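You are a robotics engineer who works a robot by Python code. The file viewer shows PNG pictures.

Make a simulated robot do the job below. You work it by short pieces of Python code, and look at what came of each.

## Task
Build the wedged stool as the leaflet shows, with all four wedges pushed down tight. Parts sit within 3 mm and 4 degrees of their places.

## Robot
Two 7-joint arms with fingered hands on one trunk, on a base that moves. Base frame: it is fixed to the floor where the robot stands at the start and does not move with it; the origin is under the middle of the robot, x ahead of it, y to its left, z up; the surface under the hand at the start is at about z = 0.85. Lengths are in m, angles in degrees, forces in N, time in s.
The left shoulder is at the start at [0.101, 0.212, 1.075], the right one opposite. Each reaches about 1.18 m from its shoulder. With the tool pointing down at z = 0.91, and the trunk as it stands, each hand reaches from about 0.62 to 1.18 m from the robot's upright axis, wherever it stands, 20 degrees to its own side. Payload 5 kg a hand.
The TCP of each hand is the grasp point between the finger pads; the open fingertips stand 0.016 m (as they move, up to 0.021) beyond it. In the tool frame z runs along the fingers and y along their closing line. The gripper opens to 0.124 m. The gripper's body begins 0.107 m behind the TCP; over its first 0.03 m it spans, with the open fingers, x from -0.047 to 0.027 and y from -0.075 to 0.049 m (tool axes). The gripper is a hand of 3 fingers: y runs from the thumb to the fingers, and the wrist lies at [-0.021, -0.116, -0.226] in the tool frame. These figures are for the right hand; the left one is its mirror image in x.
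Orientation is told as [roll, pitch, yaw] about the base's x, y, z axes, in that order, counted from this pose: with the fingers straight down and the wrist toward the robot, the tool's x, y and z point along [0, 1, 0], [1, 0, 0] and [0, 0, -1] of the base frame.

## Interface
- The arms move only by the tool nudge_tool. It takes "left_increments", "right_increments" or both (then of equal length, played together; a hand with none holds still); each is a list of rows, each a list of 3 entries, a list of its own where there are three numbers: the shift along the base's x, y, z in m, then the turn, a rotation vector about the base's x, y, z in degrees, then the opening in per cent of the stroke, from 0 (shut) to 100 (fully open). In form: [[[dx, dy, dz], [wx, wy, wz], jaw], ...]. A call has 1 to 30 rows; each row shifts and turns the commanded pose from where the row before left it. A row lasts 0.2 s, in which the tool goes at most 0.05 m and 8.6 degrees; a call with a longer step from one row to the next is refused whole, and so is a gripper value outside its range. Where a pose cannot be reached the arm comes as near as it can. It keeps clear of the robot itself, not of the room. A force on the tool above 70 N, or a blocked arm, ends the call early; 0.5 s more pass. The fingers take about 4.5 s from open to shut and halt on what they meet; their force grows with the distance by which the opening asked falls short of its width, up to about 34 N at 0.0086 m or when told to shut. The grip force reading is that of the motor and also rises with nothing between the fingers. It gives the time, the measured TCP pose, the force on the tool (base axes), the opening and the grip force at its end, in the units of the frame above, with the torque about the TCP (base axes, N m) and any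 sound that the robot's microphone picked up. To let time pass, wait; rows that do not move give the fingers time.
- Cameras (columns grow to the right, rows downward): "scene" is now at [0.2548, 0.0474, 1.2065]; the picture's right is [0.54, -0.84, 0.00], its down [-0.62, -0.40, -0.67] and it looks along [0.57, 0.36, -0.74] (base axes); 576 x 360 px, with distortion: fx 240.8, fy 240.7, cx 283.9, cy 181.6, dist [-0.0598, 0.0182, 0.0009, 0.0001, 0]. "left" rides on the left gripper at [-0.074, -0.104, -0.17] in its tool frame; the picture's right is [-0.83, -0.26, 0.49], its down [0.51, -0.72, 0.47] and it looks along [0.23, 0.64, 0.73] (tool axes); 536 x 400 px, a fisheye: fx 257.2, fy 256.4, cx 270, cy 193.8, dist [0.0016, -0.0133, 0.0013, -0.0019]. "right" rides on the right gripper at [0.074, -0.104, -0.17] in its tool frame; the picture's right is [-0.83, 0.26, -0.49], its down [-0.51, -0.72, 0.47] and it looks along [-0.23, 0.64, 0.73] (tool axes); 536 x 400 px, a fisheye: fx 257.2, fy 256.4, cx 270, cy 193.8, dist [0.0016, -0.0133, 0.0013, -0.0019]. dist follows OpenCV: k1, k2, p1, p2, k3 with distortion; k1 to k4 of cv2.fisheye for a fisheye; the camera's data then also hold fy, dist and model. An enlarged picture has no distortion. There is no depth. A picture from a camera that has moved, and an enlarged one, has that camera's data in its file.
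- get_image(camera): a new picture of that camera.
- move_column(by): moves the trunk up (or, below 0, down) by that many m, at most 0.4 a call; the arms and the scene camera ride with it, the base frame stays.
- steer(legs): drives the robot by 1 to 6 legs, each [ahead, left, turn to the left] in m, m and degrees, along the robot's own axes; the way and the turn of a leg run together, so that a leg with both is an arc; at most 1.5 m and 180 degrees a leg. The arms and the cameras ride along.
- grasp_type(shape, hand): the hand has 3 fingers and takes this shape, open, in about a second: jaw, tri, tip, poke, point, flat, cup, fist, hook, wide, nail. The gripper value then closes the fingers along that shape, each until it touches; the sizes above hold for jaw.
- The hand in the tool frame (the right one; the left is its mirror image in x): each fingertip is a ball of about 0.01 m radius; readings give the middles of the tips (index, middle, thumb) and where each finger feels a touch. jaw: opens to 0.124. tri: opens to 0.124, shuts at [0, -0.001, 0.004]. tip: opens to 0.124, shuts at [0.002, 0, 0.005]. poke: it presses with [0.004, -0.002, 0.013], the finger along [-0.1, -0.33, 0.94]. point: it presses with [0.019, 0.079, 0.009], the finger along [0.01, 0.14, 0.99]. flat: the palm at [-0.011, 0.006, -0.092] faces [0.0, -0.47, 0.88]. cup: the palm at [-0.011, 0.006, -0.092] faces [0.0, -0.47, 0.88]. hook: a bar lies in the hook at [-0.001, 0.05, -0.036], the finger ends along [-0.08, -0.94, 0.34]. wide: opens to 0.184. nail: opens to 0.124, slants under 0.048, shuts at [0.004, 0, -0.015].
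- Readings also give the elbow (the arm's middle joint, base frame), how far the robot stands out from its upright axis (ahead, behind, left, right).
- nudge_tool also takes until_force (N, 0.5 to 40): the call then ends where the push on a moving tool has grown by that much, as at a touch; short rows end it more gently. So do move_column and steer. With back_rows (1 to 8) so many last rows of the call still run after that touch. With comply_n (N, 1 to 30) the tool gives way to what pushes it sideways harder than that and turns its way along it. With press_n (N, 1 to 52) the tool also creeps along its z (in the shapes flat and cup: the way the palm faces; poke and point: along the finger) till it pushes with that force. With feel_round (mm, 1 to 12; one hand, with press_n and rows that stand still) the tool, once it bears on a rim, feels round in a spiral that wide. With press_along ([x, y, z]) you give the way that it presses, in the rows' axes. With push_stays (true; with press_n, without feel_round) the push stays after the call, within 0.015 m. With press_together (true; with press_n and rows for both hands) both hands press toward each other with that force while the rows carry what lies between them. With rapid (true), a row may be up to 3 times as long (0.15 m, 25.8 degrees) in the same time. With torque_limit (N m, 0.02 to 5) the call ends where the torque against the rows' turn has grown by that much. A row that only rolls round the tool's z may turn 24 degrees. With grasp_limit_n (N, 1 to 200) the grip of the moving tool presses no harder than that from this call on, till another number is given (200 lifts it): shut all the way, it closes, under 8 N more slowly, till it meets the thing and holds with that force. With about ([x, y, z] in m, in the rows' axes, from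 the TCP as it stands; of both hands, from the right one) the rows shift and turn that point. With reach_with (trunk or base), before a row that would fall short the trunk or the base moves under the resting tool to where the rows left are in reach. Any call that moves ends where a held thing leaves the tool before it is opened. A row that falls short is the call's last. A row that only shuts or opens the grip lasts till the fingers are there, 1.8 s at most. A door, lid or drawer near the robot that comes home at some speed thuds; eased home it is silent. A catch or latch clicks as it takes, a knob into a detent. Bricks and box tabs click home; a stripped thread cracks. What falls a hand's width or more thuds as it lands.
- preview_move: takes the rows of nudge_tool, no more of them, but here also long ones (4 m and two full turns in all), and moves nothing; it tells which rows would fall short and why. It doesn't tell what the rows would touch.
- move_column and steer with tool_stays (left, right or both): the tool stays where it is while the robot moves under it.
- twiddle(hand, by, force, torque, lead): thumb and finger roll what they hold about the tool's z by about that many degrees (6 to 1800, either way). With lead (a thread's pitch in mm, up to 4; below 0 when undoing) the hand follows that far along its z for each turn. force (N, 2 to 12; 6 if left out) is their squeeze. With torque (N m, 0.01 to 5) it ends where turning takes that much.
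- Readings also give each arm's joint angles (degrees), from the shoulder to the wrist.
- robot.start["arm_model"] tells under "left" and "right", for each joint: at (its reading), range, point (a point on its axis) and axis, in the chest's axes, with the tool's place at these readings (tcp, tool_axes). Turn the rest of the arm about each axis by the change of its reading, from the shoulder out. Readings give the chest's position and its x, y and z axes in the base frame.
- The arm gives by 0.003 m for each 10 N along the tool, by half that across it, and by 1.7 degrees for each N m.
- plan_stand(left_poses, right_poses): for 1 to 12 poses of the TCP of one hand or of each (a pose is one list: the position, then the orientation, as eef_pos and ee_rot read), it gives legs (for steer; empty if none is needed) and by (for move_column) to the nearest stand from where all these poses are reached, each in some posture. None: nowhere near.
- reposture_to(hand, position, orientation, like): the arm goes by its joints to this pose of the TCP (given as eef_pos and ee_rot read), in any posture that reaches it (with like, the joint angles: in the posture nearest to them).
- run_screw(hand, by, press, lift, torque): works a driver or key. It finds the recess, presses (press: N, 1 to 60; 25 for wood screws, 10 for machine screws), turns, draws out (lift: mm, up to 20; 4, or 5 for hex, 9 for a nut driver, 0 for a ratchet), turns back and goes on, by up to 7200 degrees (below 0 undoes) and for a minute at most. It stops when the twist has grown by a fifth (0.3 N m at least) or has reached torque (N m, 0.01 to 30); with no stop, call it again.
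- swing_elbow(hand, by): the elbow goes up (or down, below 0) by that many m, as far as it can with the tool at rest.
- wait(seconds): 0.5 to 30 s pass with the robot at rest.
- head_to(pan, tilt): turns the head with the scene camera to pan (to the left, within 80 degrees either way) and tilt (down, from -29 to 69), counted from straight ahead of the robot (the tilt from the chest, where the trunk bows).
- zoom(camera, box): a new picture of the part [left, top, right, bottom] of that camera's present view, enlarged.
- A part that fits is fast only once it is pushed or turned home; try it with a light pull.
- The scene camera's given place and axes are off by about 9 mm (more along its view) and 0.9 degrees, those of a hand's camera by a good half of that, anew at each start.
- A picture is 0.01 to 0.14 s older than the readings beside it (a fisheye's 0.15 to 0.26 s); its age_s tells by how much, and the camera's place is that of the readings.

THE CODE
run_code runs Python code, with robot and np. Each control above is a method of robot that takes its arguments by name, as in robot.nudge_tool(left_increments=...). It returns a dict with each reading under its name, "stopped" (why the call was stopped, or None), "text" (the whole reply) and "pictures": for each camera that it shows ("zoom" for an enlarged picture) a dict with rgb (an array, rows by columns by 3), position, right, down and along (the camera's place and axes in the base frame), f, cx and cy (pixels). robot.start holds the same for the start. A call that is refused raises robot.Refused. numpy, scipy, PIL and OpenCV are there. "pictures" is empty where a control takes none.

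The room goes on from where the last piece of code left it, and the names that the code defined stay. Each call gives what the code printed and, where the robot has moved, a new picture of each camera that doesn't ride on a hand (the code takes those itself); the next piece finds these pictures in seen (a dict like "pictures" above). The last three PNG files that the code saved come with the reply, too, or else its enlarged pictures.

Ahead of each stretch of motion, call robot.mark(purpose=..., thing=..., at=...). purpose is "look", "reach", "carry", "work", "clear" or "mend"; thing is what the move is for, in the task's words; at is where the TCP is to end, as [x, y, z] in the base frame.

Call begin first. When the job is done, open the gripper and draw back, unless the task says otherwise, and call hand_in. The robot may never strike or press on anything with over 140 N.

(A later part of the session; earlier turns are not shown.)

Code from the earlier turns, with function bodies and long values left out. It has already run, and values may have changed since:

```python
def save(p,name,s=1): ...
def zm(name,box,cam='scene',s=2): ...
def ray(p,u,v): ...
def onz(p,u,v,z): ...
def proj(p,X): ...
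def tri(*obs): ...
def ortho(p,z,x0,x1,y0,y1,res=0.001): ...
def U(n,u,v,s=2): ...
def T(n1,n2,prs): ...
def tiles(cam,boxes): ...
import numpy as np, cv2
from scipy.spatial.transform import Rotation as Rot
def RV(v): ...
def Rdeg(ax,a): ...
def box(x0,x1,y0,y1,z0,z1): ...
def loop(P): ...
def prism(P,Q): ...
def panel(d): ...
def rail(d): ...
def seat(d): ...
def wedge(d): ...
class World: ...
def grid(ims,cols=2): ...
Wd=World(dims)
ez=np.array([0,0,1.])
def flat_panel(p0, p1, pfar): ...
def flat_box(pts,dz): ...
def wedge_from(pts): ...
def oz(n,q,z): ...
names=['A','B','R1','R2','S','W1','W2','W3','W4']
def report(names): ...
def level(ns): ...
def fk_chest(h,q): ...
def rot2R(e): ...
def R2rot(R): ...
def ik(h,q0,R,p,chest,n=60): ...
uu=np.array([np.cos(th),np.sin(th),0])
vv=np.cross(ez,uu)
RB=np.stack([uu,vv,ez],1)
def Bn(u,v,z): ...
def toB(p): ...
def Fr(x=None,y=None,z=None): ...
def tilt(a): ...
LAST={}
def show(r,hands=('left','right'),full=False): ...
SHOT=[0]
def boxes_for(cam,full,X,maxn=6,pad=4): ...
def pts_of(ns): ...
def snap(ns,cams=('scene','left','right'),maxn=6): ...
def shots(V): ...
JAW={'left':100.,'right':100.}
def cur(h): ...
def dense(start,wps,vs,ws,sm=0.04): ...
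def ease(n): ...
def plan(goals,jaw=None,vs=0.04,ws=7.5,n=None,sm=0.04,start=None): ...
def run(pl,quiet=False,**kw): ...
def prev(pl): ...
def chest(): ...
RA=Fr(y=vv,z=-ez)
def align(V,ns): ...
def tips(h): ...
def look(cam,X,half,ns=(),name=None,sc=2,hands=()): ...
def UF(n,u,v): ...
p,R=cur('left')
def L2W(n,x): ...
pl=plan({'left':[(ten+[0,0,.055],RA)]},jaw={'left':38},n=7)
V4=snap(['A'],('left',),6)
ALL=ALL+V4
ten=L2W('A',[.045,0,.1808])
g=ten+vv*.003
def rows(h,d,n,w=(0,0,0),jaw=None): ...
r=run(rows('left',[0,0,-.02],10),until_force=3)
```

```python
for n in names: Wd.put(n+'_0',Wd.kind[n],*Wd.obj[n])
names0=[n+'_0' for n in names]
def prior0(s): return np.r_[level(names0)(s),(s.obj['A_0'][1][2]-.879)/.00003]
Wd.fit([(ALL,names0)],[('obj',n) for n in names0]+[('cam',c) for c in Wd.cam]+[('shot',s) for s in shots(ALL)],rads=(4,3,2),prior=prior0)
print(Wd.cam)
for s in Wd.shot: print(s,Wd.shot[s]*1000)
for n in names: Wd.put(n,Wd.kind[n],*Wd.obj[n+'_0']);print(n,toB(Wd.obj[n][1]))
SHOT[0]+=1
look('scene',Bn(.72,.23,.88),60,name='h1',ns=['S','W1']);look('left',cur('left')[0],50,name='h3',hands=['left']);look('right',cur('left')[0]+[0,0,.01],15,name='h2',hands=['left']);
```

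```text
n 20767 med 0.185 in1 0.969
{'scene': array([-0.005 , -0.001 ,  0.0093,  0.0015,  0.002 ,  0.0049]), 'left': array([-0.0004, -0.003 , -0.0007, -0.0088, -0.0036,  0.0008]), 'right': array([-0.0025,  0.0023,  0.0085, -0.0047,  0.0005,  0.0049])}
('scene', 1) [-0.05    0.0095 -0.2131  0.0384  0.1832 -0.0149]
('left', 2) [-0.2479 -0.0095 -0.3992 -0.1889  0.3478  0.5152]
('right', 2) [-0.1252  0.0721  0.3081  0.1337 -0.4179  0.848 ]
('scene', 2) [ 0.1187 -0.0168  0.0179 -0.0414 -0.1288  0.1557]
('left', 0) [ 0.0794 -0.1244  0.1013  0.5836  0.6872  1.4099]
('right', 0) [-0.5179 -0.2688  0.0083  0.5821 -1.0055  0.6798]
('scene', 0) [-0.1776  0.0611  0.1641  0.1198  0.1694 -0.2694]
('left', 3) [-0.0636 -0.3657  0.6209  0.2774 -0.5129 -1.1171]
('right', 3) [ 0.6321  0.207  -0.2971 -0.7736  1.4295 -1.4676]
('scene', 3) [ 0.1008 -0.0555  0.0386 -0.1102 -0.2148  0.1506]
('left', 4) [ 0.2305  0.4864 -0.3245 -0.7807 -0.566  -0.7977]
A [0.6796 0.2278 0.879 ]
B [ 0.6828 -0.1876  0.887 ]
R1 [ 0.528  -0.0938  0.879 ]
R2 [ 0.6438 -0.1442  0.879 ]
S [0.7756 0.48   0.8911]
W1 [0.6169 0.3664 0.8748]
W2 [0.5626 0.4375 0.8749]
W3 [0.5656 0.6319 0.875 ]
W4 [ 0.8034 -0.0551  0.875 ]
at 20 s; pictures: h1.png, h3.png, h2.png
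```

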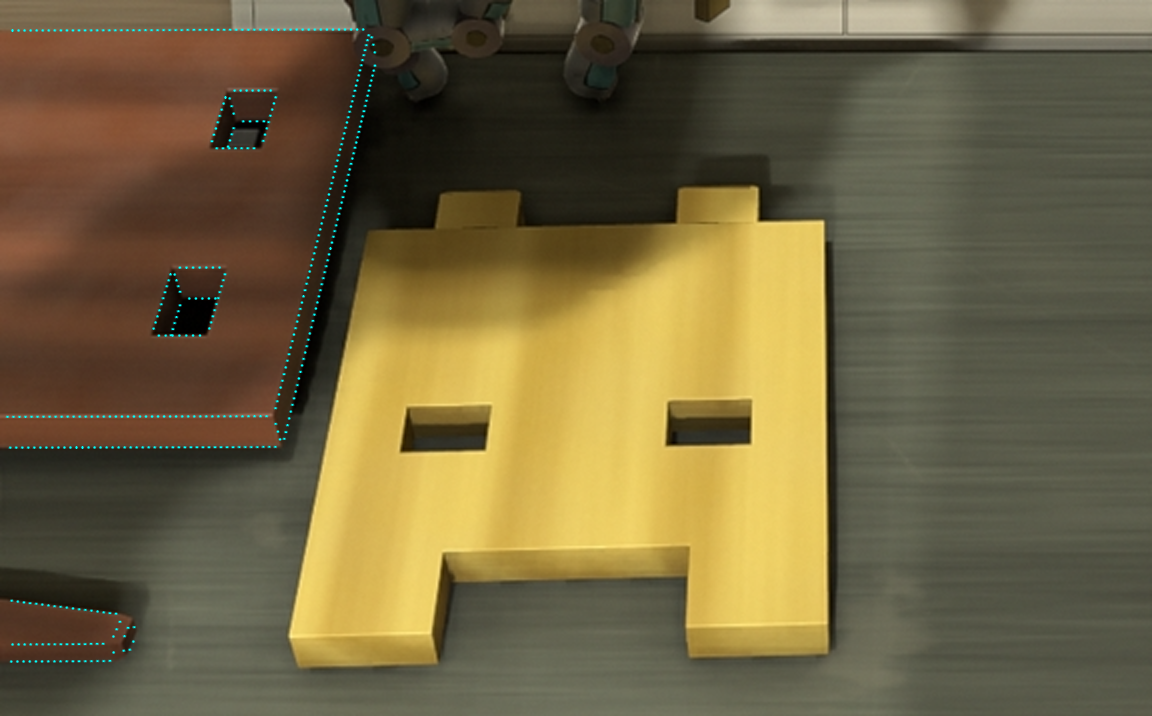

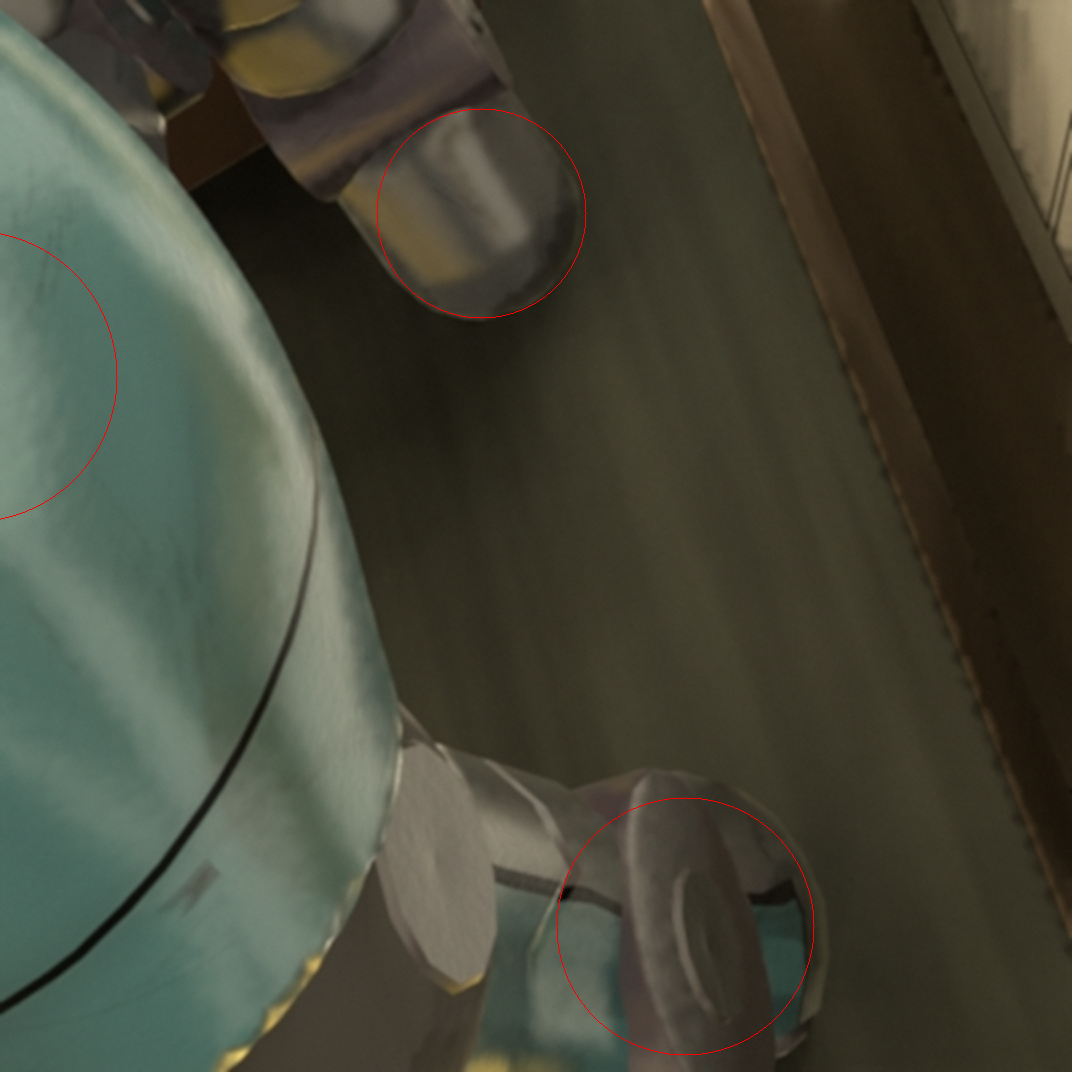

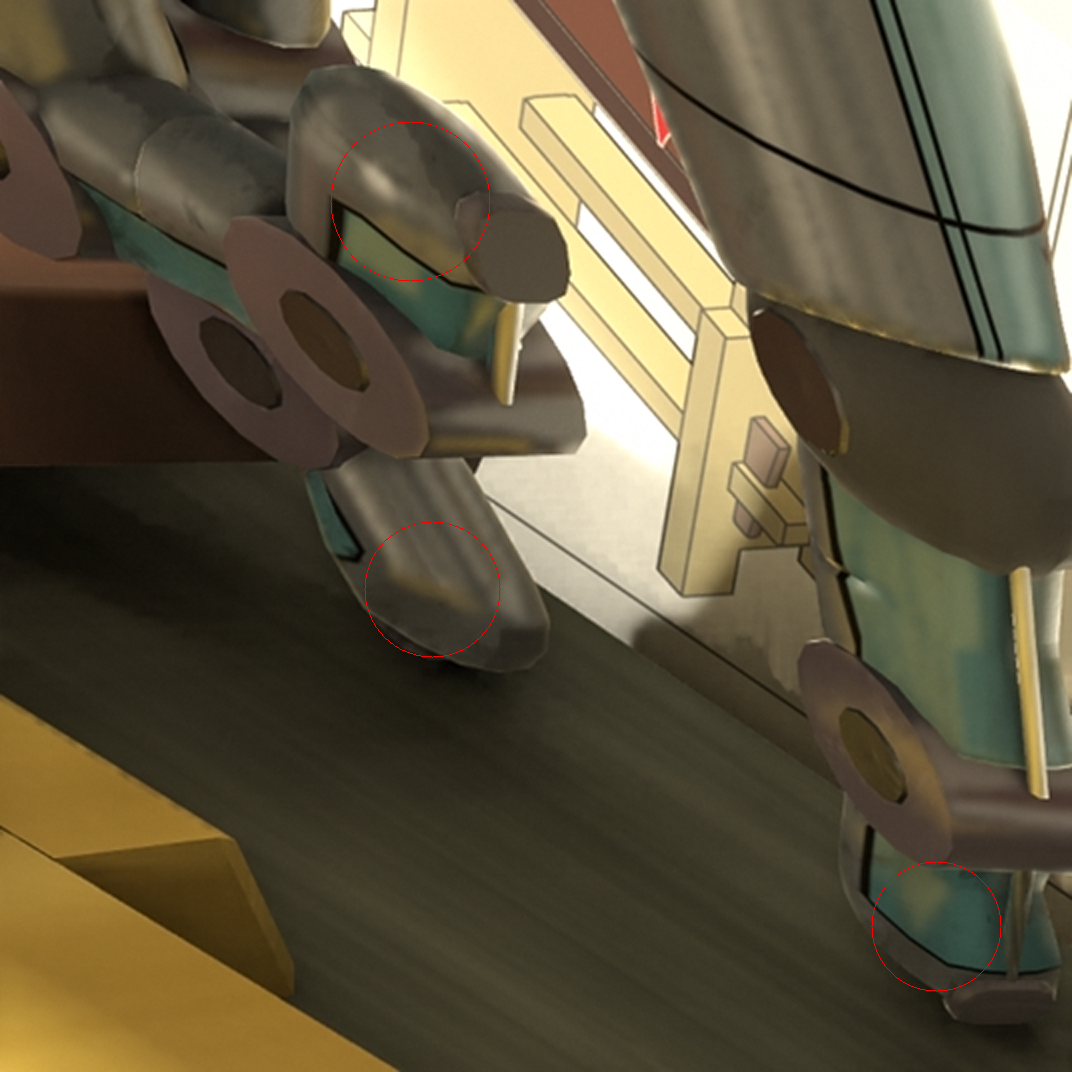

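```python
Wd.put('A','panel',*flat_panel(oz('h1',(289,636),.888),oz('h1',(829,621),.888),None))
V=snap(['A'],('scene','right'),4);Wd.fit([(V,names)],[('obj','A',(0,1,5))],rads=(6,3,2));report(['A'])
ten=L2W('A',[.045,0,.1810]);print(toB(ten));xa=Wd.obj['A'][0][:,0];RA2=Fr(y=xa,z=-ez)
g=ten+xa*.0015;g[2]=.8878
robot.mark(purpose='mend',thing='first end panel',at=g.tolist())
r=run(plan({'left':[(g+uu*.003,RA2)]},vs=.015),quiet=True)
r=run(plan({'left':[(g,RA2)]},vs=.002));print(toB(tips('left')))
V=snap(['A'],('scene','left'),4);Wd.fit([(V,names)],[('obj','A',(0,1,5))],rads=(10,6,3,2));print((tips('left')-Wd.obj['A'][1])@Wd.obj['A'][0])
look('scene',cur('left')[0]+[0,0,.01],30,name='h2',hands=['left']);look('left',cur('left')[0],50,name='h3',hands=['left'],ns=['A']);
```

```text
n 703 med 0.483 in1 0.804
A [0.5438 0.3516 0.879 ] x [-0.2422  0.9702  0.    ] y [0. 0. 1.] z [0.9702 0.2422 0.    ]
[0.786  0.2774 0.879 ]
left uvz [0.7862 0.2791 0.8888] rot [0.4, -0.1, 104.1] F [-0.  -2.5 -0.1] M [ 0.05  0.03 -0.01] gap 0.0477 gf 0.1 q [94.8, 22.1, -111.1, 77.9, 70.7, -98.3, 151.5] elb [0.52 0.48 1.3 ]
   | left_touch: [[-0.0011, 0.0509, -0.016], -, -]
   | left joints allow a turn about the tool's z of: [130.0, -30.0]
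[[0.7855 0.313  0.8841]
 [0.7742 0.2747 0.9453]
 [0.7869 0.2442 0.8845]]
n 806 med 0.993 in1 0.505
[[0.0812 0.0051 0.1825]
 [0.0432 0.0663 0.1703]
 [0.0124 0.0055 0.1824]]
at 24 s; pictures: scene, h2.png, h3.png
```

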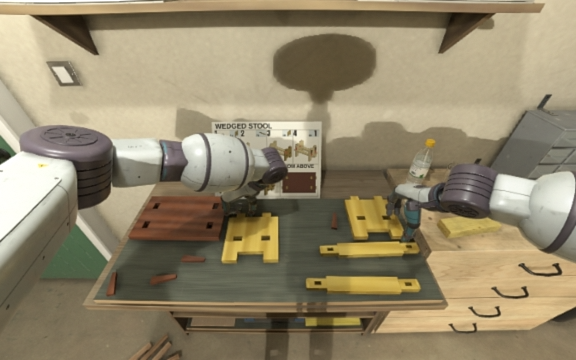

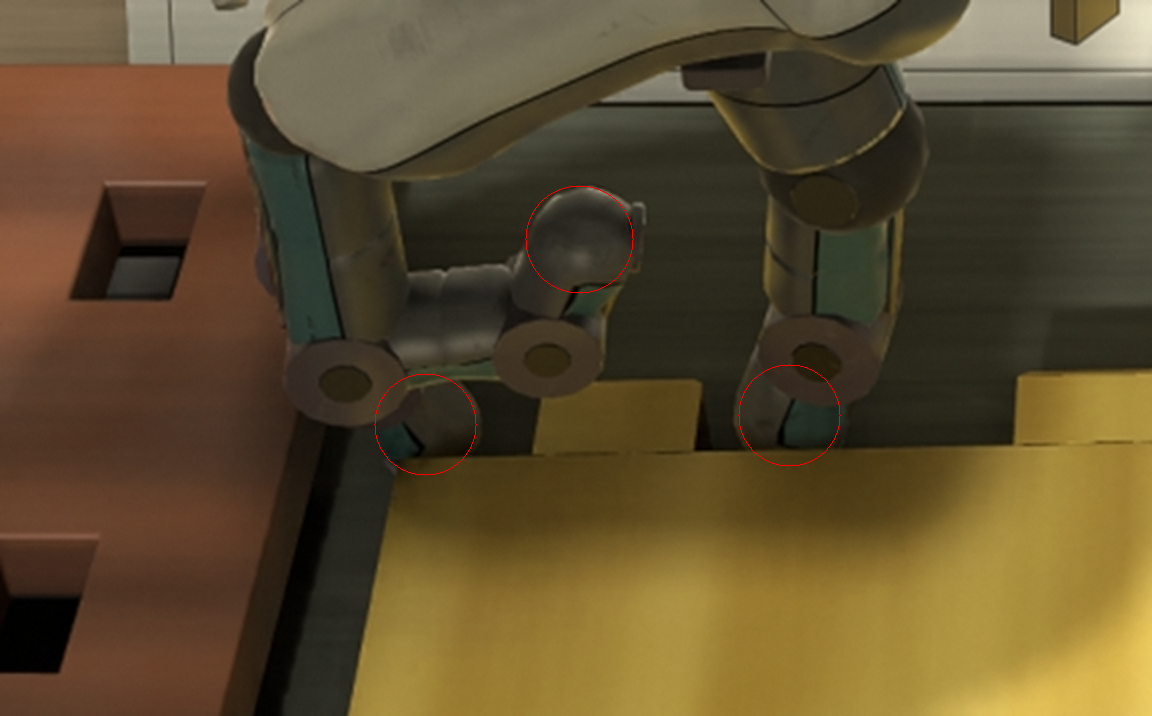

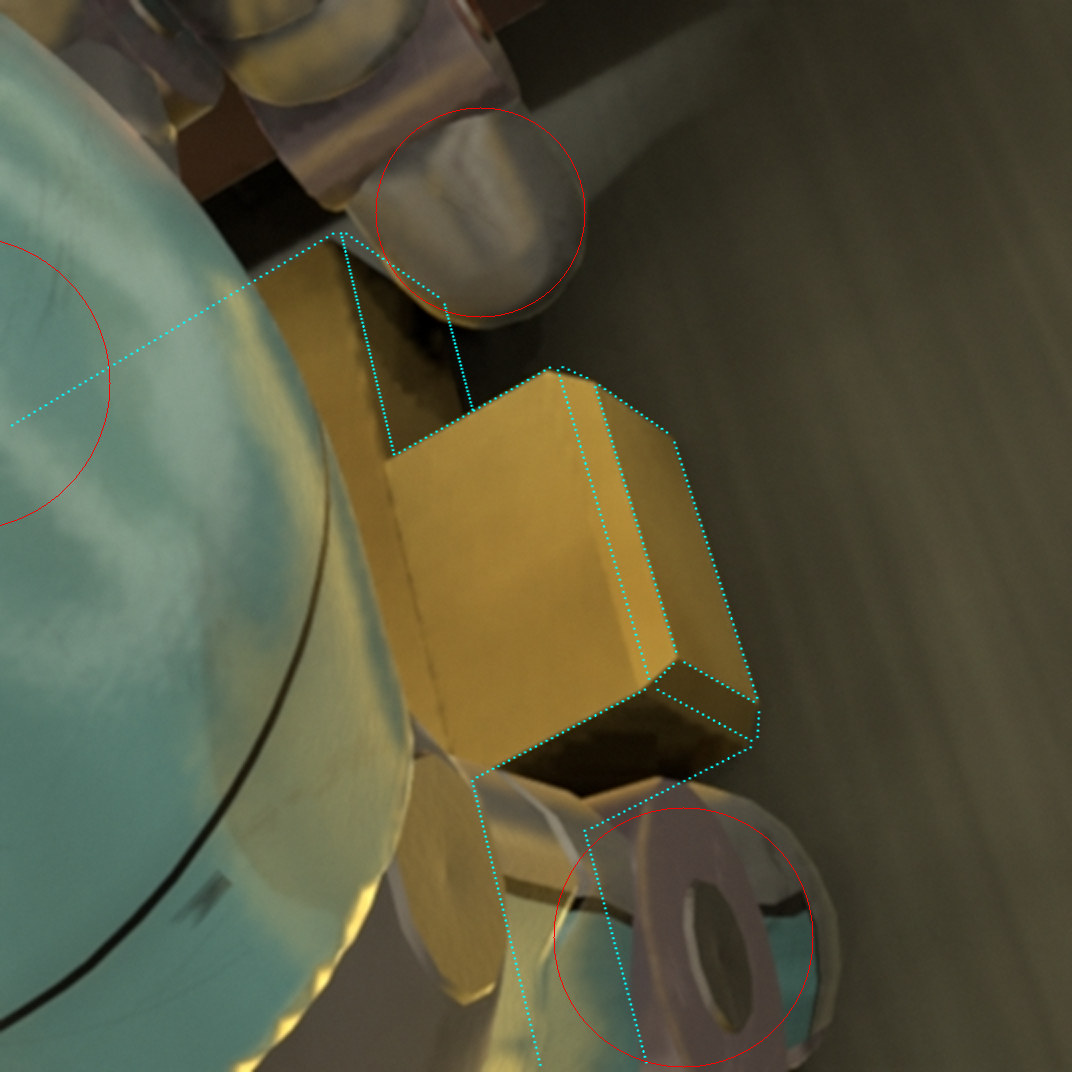

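```python
def cat(*pls):
    out={}
    for p in pls:
        for k,v in p.items(): out.setdefault(k,[]).extend(v)
    return out
robot.mark(purpose='reach',thing='first end panel',at=(cur('left')[0]+Bn(-.0018,-.001,-.0015)).tolist())
r=run(cat(rows('left',Bn(-.0018,-.001,-.0015),2,jaw=31),rows('left',[0,0,0],2,jaw=0)));print(r['left_fingertips'],r['time_s'])
V=snap(['A'],('left',),4);Wd.fit([(V,names)],[('obj','A',(0,1,5))],rads=(10,6,3,2));print((tips('left')-Wd.obj['A'][1])@Wd.obj['A'][0])
look('scene',cur('left')[0]+[0,0,.01],30,name='h2',hands=['left'],ns=['S']);look('left',cur('left')[0],50,name='h3',hands=['left'],ns=['A']);
```

```text
STOPPED: stopped in row 4 (left hand): the held thing left the tool; the commanded pose is now the measured one
left uvz [0.7833 0.2782 0.8859] rot [0.3, 0.0, 104.2] F [ 1.7 -0.9  2.7] M [-0.01 -0.07 -0.03] gap 0.0165 gf 0.2 q [94.6, 22.1, -111.1, 78.0, 70.6, -98.3, 151.8] elb [0.52 0.48 1.3 ]
   | left_mean force: [0.57, -0.84, 0.19]
   | left_touch: [[-0.0081, 0.0154, 0.0159], -, -]
   | right_mean force: [0.08, -0.1, -0.13]
   | left joints allow a turn about the tool's z of: [130.0, -30.0]
   | stopped in row 4 (left hand): the held thing left the tool; the commanded pose is now the measured one
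[[-0.0039, 0.0152, 0.0036], [0.0123, -0.0044, -0.0578], [0.0009, -0.0149, 0.0022]] 25.3
n 66 med 0.244 in1 0.803
[[0.0634 0.0033 0.1836]
 [0.0435 0.0648 0.168 ]
 [0.0332 0.0047 0.1792]]
at 27 s; pictures: scene, h2.png, h3.png
```

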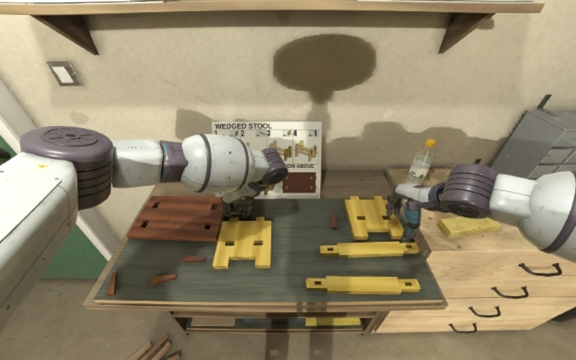

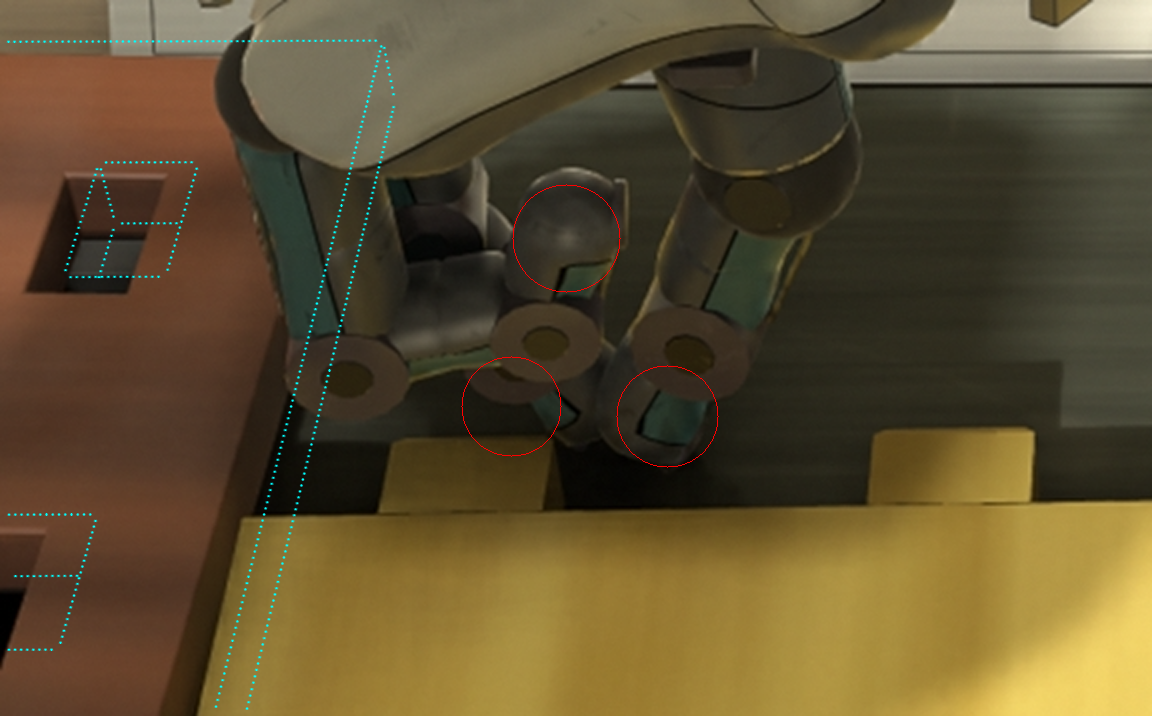

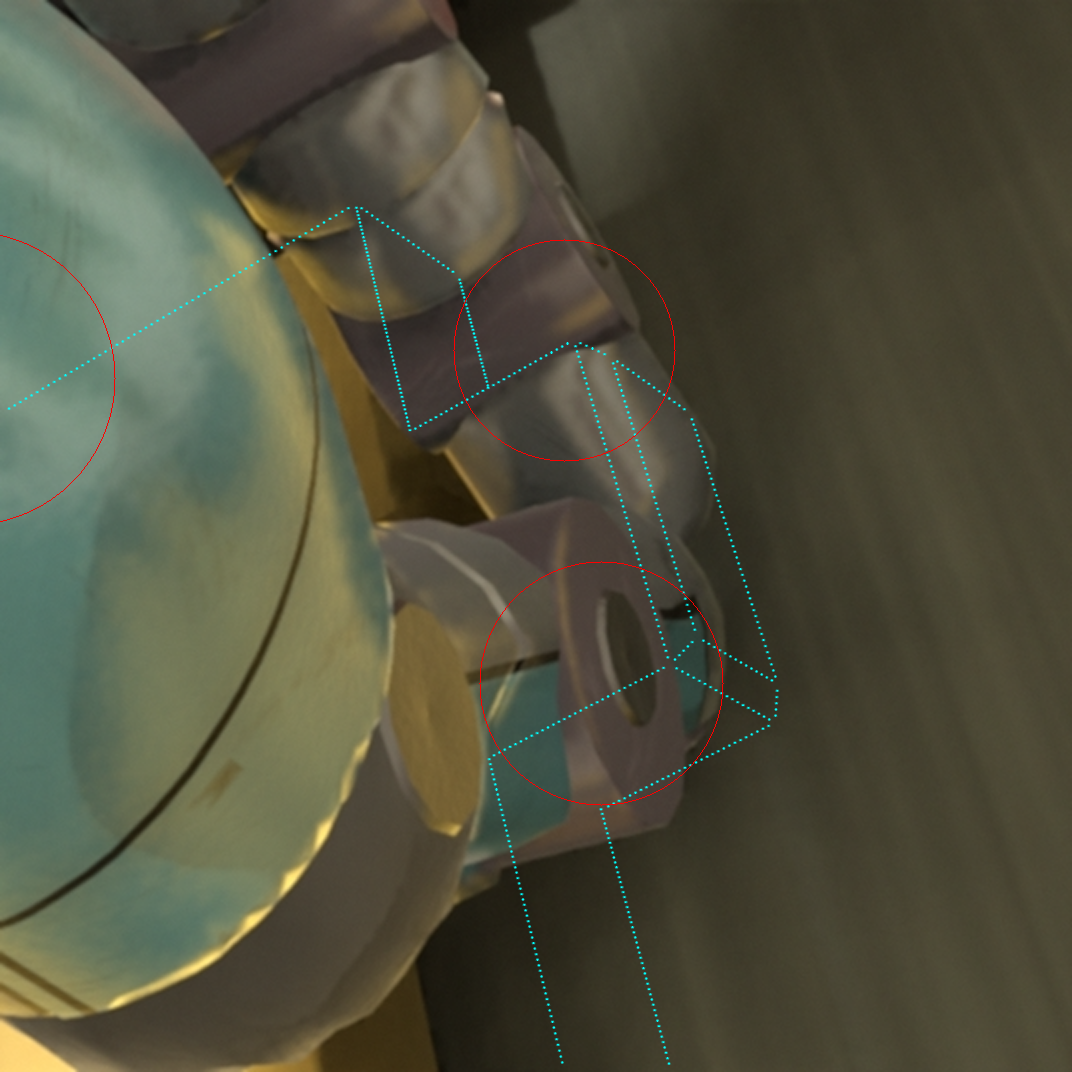

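```python
SHOT[0]+=1
def shift(n,d): R,t=Wd.obj[n];Wd.obj[n]=(R,t+d)
shift('A',Bn(-.014,.025,0));shift('S',Bn(-.002,.006,0))
V=snap(['A','S'],('scene',),6);Wd.fit([(V,names)],[('obj','A',(0,1,5)),('obj','S',(0,1,5))],rads=(14,10,6,3,2))
for n in ('A','S'): print(n,toB(Wd.obj[n][1]),toB(Wd.obj[n][0].T))
look('scene',Bn(.72,.39,.88),90,name='h1',ns=['S','W1','A']);
```

```text
n 725 med 0.179 in1 0.921
A [0.5867 0.2499 0.879 ] [[-0.0179  0.9998  0.    ]
 [ 0.      0.      1.    ]
 [ 0.9998  0.0179  0.    ]]
S [0.7748 0.4876 0.8911] [[ 0.9995 -0.0321 -0.0001]
 [ 0.0321  0.9995  0.0001]
 [ 0.0001 -0.0001  1.    ]]
at 27 s; pictures: h1.png
```

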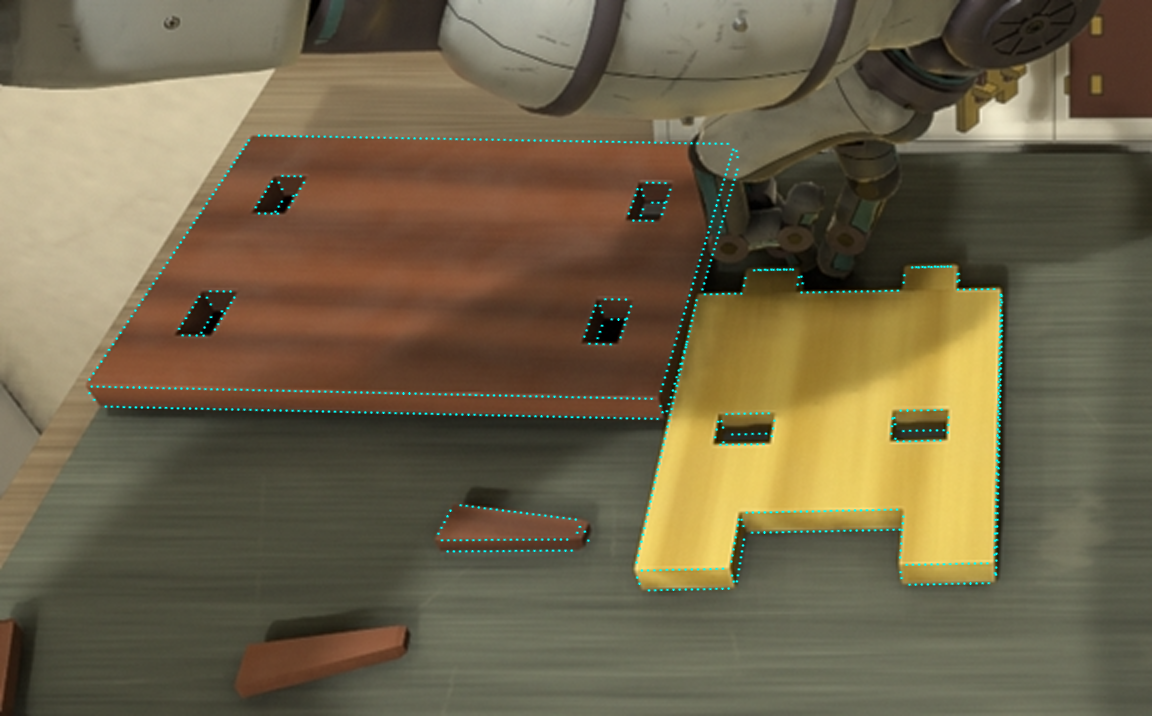

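```python
ten=L2W('A',[-.045,0,.1795]);xa=Wd.obj['A'][0][:,0];RA2=Rdeg(ez,2)@Fr(y=xa,z=-ez)
g=ten+xa*.002;g[2]=.8875
robot.mark(purpose='mend',thing='first end panel',at=g.tolist())
r=run(plan({'left':[(Bn(.797,.272,.890),None),(g+uu*.03+ez*.002,RA2),(g+uu*.004,RA2)]},vs=.015,jaw={'left':36}),quiet=True)
r=run(plan({'left':[(g,RA2)]},vs=.002));print(r['left_fingertips'])
r=run(rows('left',[0,0,0],2,jaw=0),grasp_limit_n=6);print(r['left_fingertips'],r['time_s'])
V=snap(['A'],('left',),4);Wd.fit([(V,names)],[('obj','A',(0,1,5))],rads=(14,10,6,3,2));print((tips('left')-Wd.obj['A'][1])@Wd.obj['A'][0])
look('scene',cur('left')[0]+[0,0,.01],30,name='h2',hands=['left']);look('left',cur('left')[0],50,name='h3',hands=['left'],ns=['A']);
```

```text
left uvz [0.7674 0.2102 0.8881] rot [0.0, 0.1, 105.5] F [-0.3  0.3  0.4] M [ 0.02 -0.01  0.04] gap 0.047 gf 0.1 q [93.5, 16.8, -109.4, 77.3, 72.3, -101.3, 157.1] elb [0.53 0.44 1.29]
   | left joints allow a turn about the tool's z of: [140.0, -20.0]
[[-0.0017, 0.0315, 0.0045], [0.0128, -0.0051, -0.0575], [0.0004, -0.0331, 0.0033]]
left uvz [0.7672 0.2101 0.8883] rot [0.0, 0.0, 105.5] F [ 0.  -0.4 -0.2] M [-0.   -0.05 -0.01] gap 0.0249 gf 6.0 q [93.5, 16.8, -109.3, 77.3, 72.4, -101.4, 157.1] elb [0.53 0.44 1.29]
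   | left_mean force: [-0.18, 0.1, -0.17]
   | left_touch: [[-0.0018, 0.0119, 0.0047], -, [0.0, -0.0175, 0.0024]]
   | right_mean force: [-0.01, -0.06, -0.11]
   | left joints allow a turn about the tool's z of: [140.0, -20.0]
[[-0.003, 0.0187, 0.0053], [0.0129, -0.0057, -0.0653], [0.0001, -0.027, 0.0038]] 33.0
n 541 med 0.372 in1 0.817
[[-0.0242  0.004   0.1836]
 [-0.0493  0.0746  0.1687]
 [-0.07    0.0055  0.1824]]
at 33 s; pictures: scene, h2.png, h3.png
```

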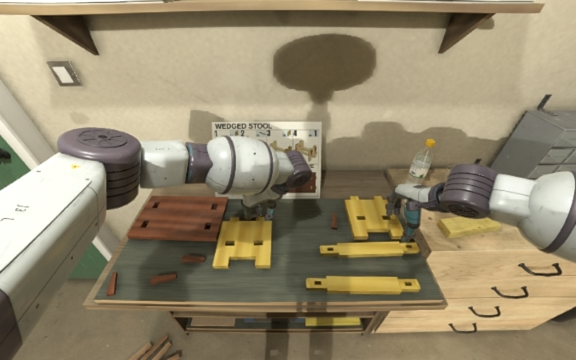

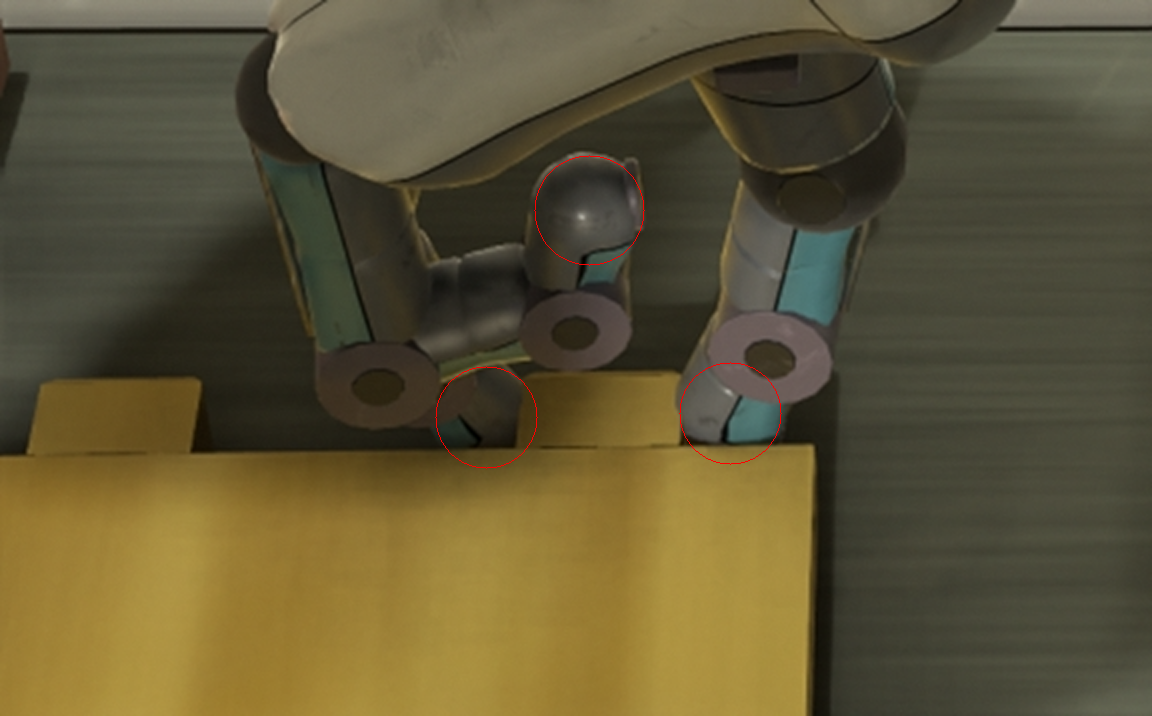

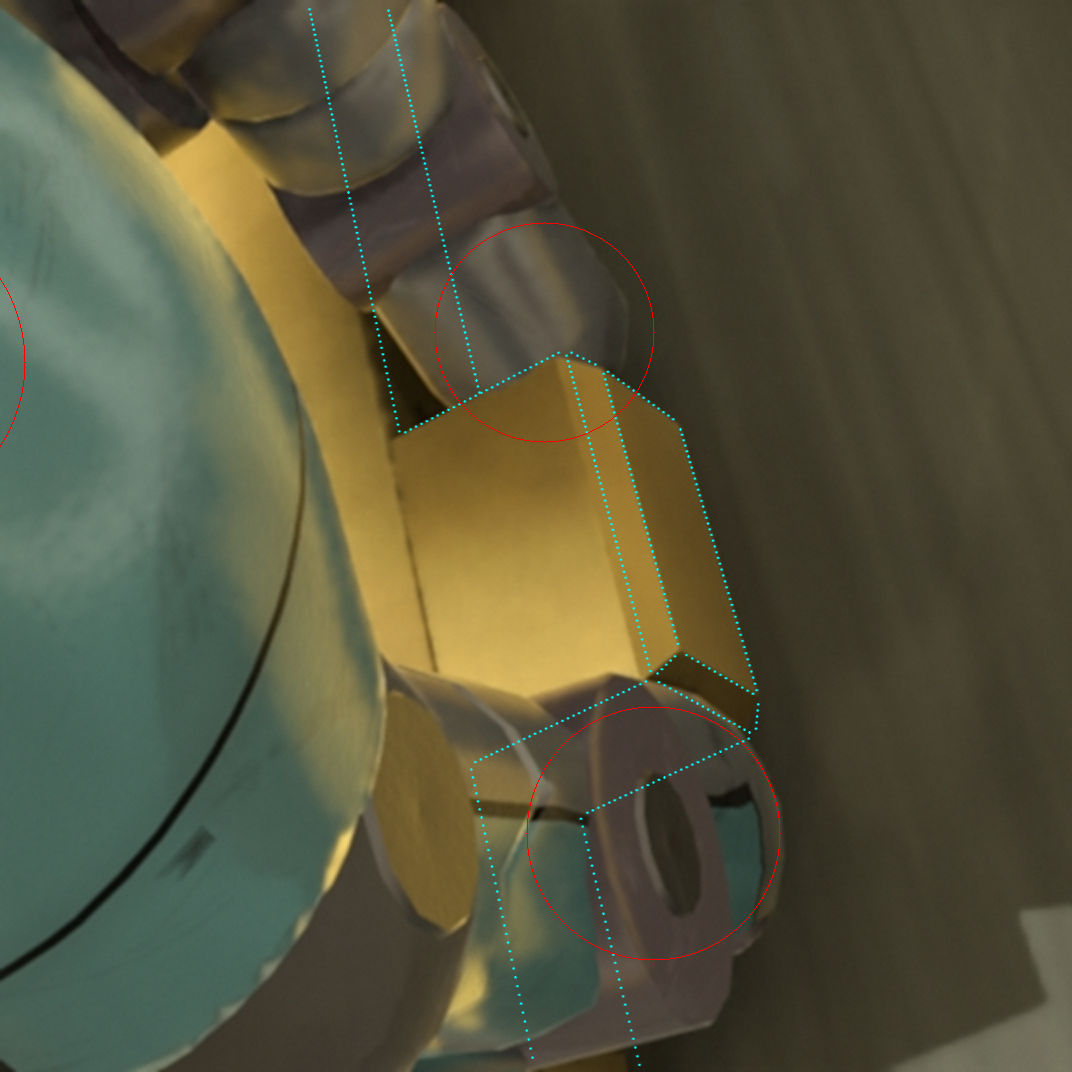

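```python
Wd.fit([(snap(['A'],('scene',),3),names)],[('obj','A',(0,1,5))],rads=(6,3,2))
HOLD={}
def attach(n,h):
    p,R=cur(h);Ro,t=Wd.obj[n];HOLD[n]=(h,R.T@Ro,R.T@(t-p))
def follow():
    for n,(h,Rr,tr) in HOLD.items():
        p,R=cur(h);Wd.obj[n]=(R@Rr,p+R@tr)
def angs(n,ref=None):
    R,t=Wd.obj[n];return np.round(np.degrees(Rot.from_matrix(RB.T@R@(np.eye(3) if ref is None else ref.T@RB)).as_rotvec()),2)
def track(ns,cams=('scene','left','right'),rads=(12,8,5,3,2),maxn=4,pr=True):
    follow();old={n:Wd.obj[n] for n in ns};V=snap(ns,cams,maxn);Wd.fit([(V,names)],[('obj',n) for n in ns],rads=rads)
    for n in ns:
        R,t=Wd.obj[n]
        if pr: print(n,'uvz',toB(t),'moved mm',np.round(toB(t-old[n][1])*1000,1),'deg',np.round(np.degrees(toB(Rot.from_matrix(R@old[n][0].T).as_rotvec())),2),'abs',angs(n))
        if n in HOLD: attach(n,HOLD[n][0])
    return V
def tipsin(h,n): return (tips(h)-Wd.obj[n][1])@Wd.obj[n][0]
attach('A','left')
piv=L2W('A',[0,-.009,0]);ax=-Wd.obj['A'][0][:,0];p0,R0_=cur('left')
def arc(a0,a1): return [(piv+Rdeg(ax,a)@(p0-piv)-ez*.0007*(a/90)-vv*.001*min(1,a/10),Rdeg(ax,a)@R0_) for a in np.linspace(a0,a1,int(abs(a1-a0)/2.5)+1)[1:]]
prev(plan({'left':arc(0,90)},ws=5,sm=0))
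q=LAST['left_joint angles']
for p,R in arc(0,90)[5::6]:
    q,e,P=ik('left',q,R,p,chest(),20);print(toB(p),np.round(q),round(e,3),np.round(toB(P[3]),2),np.round(toB(P[5]),2))
```

```text
n 286 med 0.193 in1 0.983
20 rows: left hand would fall short: row 7, 8, 9, 10, 11, 12, 13, 14, 15, 16, 17, 18, 19 (row 7: joint 6, 7 at its end (1 is at the shoulder); short by 0.015 m and 4.0 degrees; another posture of the arm reaches the last pose; with reach_with the robot looks for a place from which the rows are in reach)
left fingertips at the last pose, as now bent (base frame): [[0.512, 0.343, 1.051], [0.45, 0.303, 1.037], [0.521, 0.297, 1.05]]
[0.7563 0.2089 0.9341] [  92.   22. -104.   92.   59. -106.  170.] 0.0 [0.52 0.48 1.28] [0.68 0.09 1.15]
[0.734  0.2087 0.9755] [  81.   28.  -90.  104.   37. -115.  172.] 0.015 [0.48 0.52 1.21] [0.61 0.1  1.16]
[0.7016 0.2083 1.0097] [  71.   33.  -83.  116.   15. -115.  172.] 0.047 [0.44 0.56 1.15] [0.54 0.13 1.15]
[0.6615 0.2078 1.0344] [  24.    6.  -40.  122.  -54. -104.  129.] 0.0 [0.2  0.36 0.9 ] [0.46 0.09 1.13]
[0.6163 0.2072 1.0478] [ 11.   3. -38. 125. -70. -88. 138.] 0.0 [0.09 0.34 0.88] [0.4  0.09 1.09]
[0.5691 0.2066 1.0491] [  3.   6. -40. 125. -85. -79. 157.] 0.0 [0.02 0.35 0.88] [0.35 0.09 1.03]
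at 33 s; pictures: scene, 215_zoom.png
```

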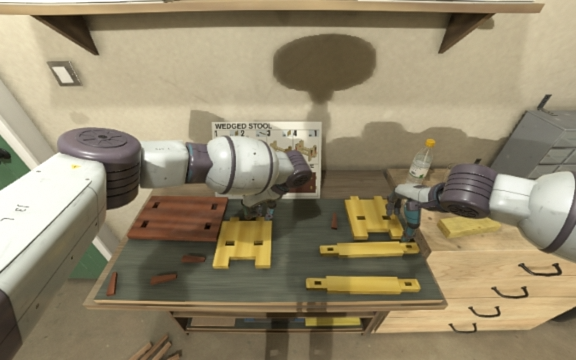

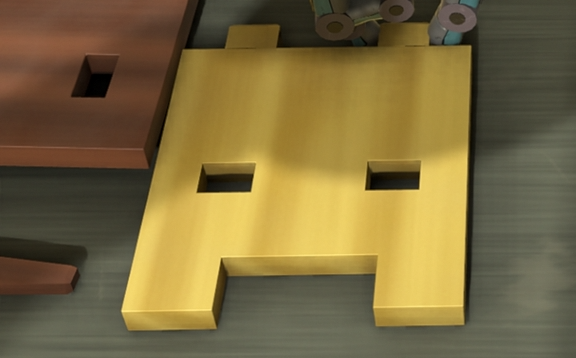

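```python
def sstep(x): x=np.clip(x,0,1);return x*x*(3-2*x)
def raiseA(a):
    k=sstep((a-6)/74);Rz=Rdeg(ez,-91*k);c=piv+Bn(.03*sstep(a/55),-.004*min(1,a/10)-.05*sstep((a-20)/60),0)
    M=Rz@Rdeg(ax,a);return c+M@(p0-piv)-ez*.0005*(a/90),M@R0_
def arc(a0,a1): return [raiseA(a) for a in np.linspace(a0,a1,int(abs(a1-a0)/2.5)+1)[1:]]
prev(plan({'left':arc(0,90)},ws=5.5,sm=0))
q=LAST['left_joint angles']
for p,R in arc(0,90)[2::3]:
    q,e,P=ik('left',q,R,p,chest(),20);print(toB(p),np.round(q),round(e,3),np.round(toB(P[3]),2),np.round(toB(P[5]),2))
```

```text
27 rows: every row is in reach
left fingertips at the last pose, as now bent (base frame): [[0.536, 0.331, 1.051], [0.497, 0.394, 1.037], [0.49, 0.323, 1.05]]
[0.7647 0.2067 0.9116] [  94.   19. -108.   85.   67. -102.  164.] 0.0 [0.53 0.46 1.29] [0.72 0.09 1.13]
[0.7589 0.1951 0.9341] [  93.   22. -104.   92.   58. -105.  168.] 0.0 [0.52 0.47 1.28] [0.68 0.08 1.15]
[0.7462 0.1744 0.9556] [  88.   24.  -98.  101.   44. -108.  166.] 0.0 [0.51 0.5  1.25] [0.62 0.08 1.16]
[0.7244 0.1487 0.9756] [  81.   28.  -91.  111.   29. -108.  159.] 0.0 [0.48 0.52 1.2 ] [0.56 0.09 1.16]
[0.6939 0.1261 0.9937] [  72.   32.  -84.  120.   14. -102.  149.] 0.0 [0.44 0.55 1.15] [0.5  0.12 1.16]
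[0.6585 0.1137 1.0098] [ 63.  38. -78. 128.   4. -89. 141.] 0.0 [0.38 0.6  1.12] [0.46 0.16 1.16]
[0.6243 0.1142 1.0235] [ 55.  46. -72. 133.   2. -70. 135.] 0.0 [0.32 0.65 1.11] [0.43 0.23 1.15]
[0.597  0.126  1.0345] [ 48.  54. -66. 134.   3. -48. 131.] 0.0 [0.26 0.7  1.12] [0.43 0.29 1.13]
[0.5812 0.145  1.0427] [ 42.  60. -61. 131.   8. -27. 127.] 0.0 [0.22 0.73 1.14] [0.44 0.34 1.11]
[0.5754 0.1673 1.048 ] [ 38.  63. -57. 127.  15. -11. 124.] 0.0 [0.2  0.74 1.15] [0.46 0.39 1.09]
[0.5749 0.1907 1.0502] [ 32.  63. -51. 124.  19.   0. 121.] 0.0 [0.17 0.75 1.14] [0.46 0.42 1.06]
[0.575  0.2143 1.0493] [ 26.  63. -47. 120.  24.  10. 119.] 0.0 [0.15 0.75 1.13] [0.46 0.44 1.03]
at 33 s; pictures: scene
```

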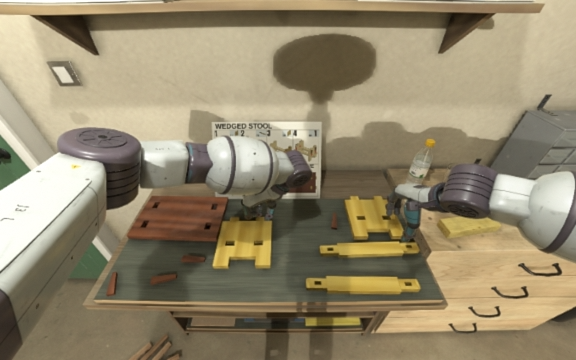

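```python
robot.mark(purpose='carry',thing='first end panel',at=raiseA(90)[0].tolist())
r=run(plan({'left':arc(0,27.5)},ws=4,sm=0));print(r['left_fingertips'])
V=track(['A'],('scene','right'),rads=(20,12,8,5,3,2));print(tipsin('left','A'))
look('scene',L2W('A',[0,0,.1]),55,name='h2',ns=['A']);look('left',cur('left')[0],50,name='h3',hands=['left'],ns=['A']);
```

```text
left uvz [0.7318 0.1571 0.969 ] rot [-27.5, 0.9, 86.3] F [ 0.   0.1 -1.5] M [ 0.02 -0.    0.02] gap 0.0245 gf 5.7 q [96.7, 23.9, -109.6, 107.3, 45.3, -99.9, 172.5] elb [0.52 0.49 1.31]
   | left_touch: [[-0.0016, 0.0117, 0.0048], -, [-0.001, -0.0179, 0.003]]
   | left joints allow a turn about the tool's z of: [360.0, -20.0]
[[-0.0019, 0.0189, 0.0051], [0.012, -0.0033, -0.0703], [0.0, -0.0274, 0.0039]]
n 544 med 0.209 in1 0.857
A uvz [0.5964 0.242  0.8784] moved mm [-1.3 -3.9  0.6] deg [-0.14  0.17  1.51] abs [53.54 39.78 65.48]
[[-0.0234  0.0043  0.18  ]
 [-0.0451  0.0799  0.1664]
 [-0.0697  0.0059  0.179 ]]
at 36 s; pictures: scene, h2.png, h3.png
```

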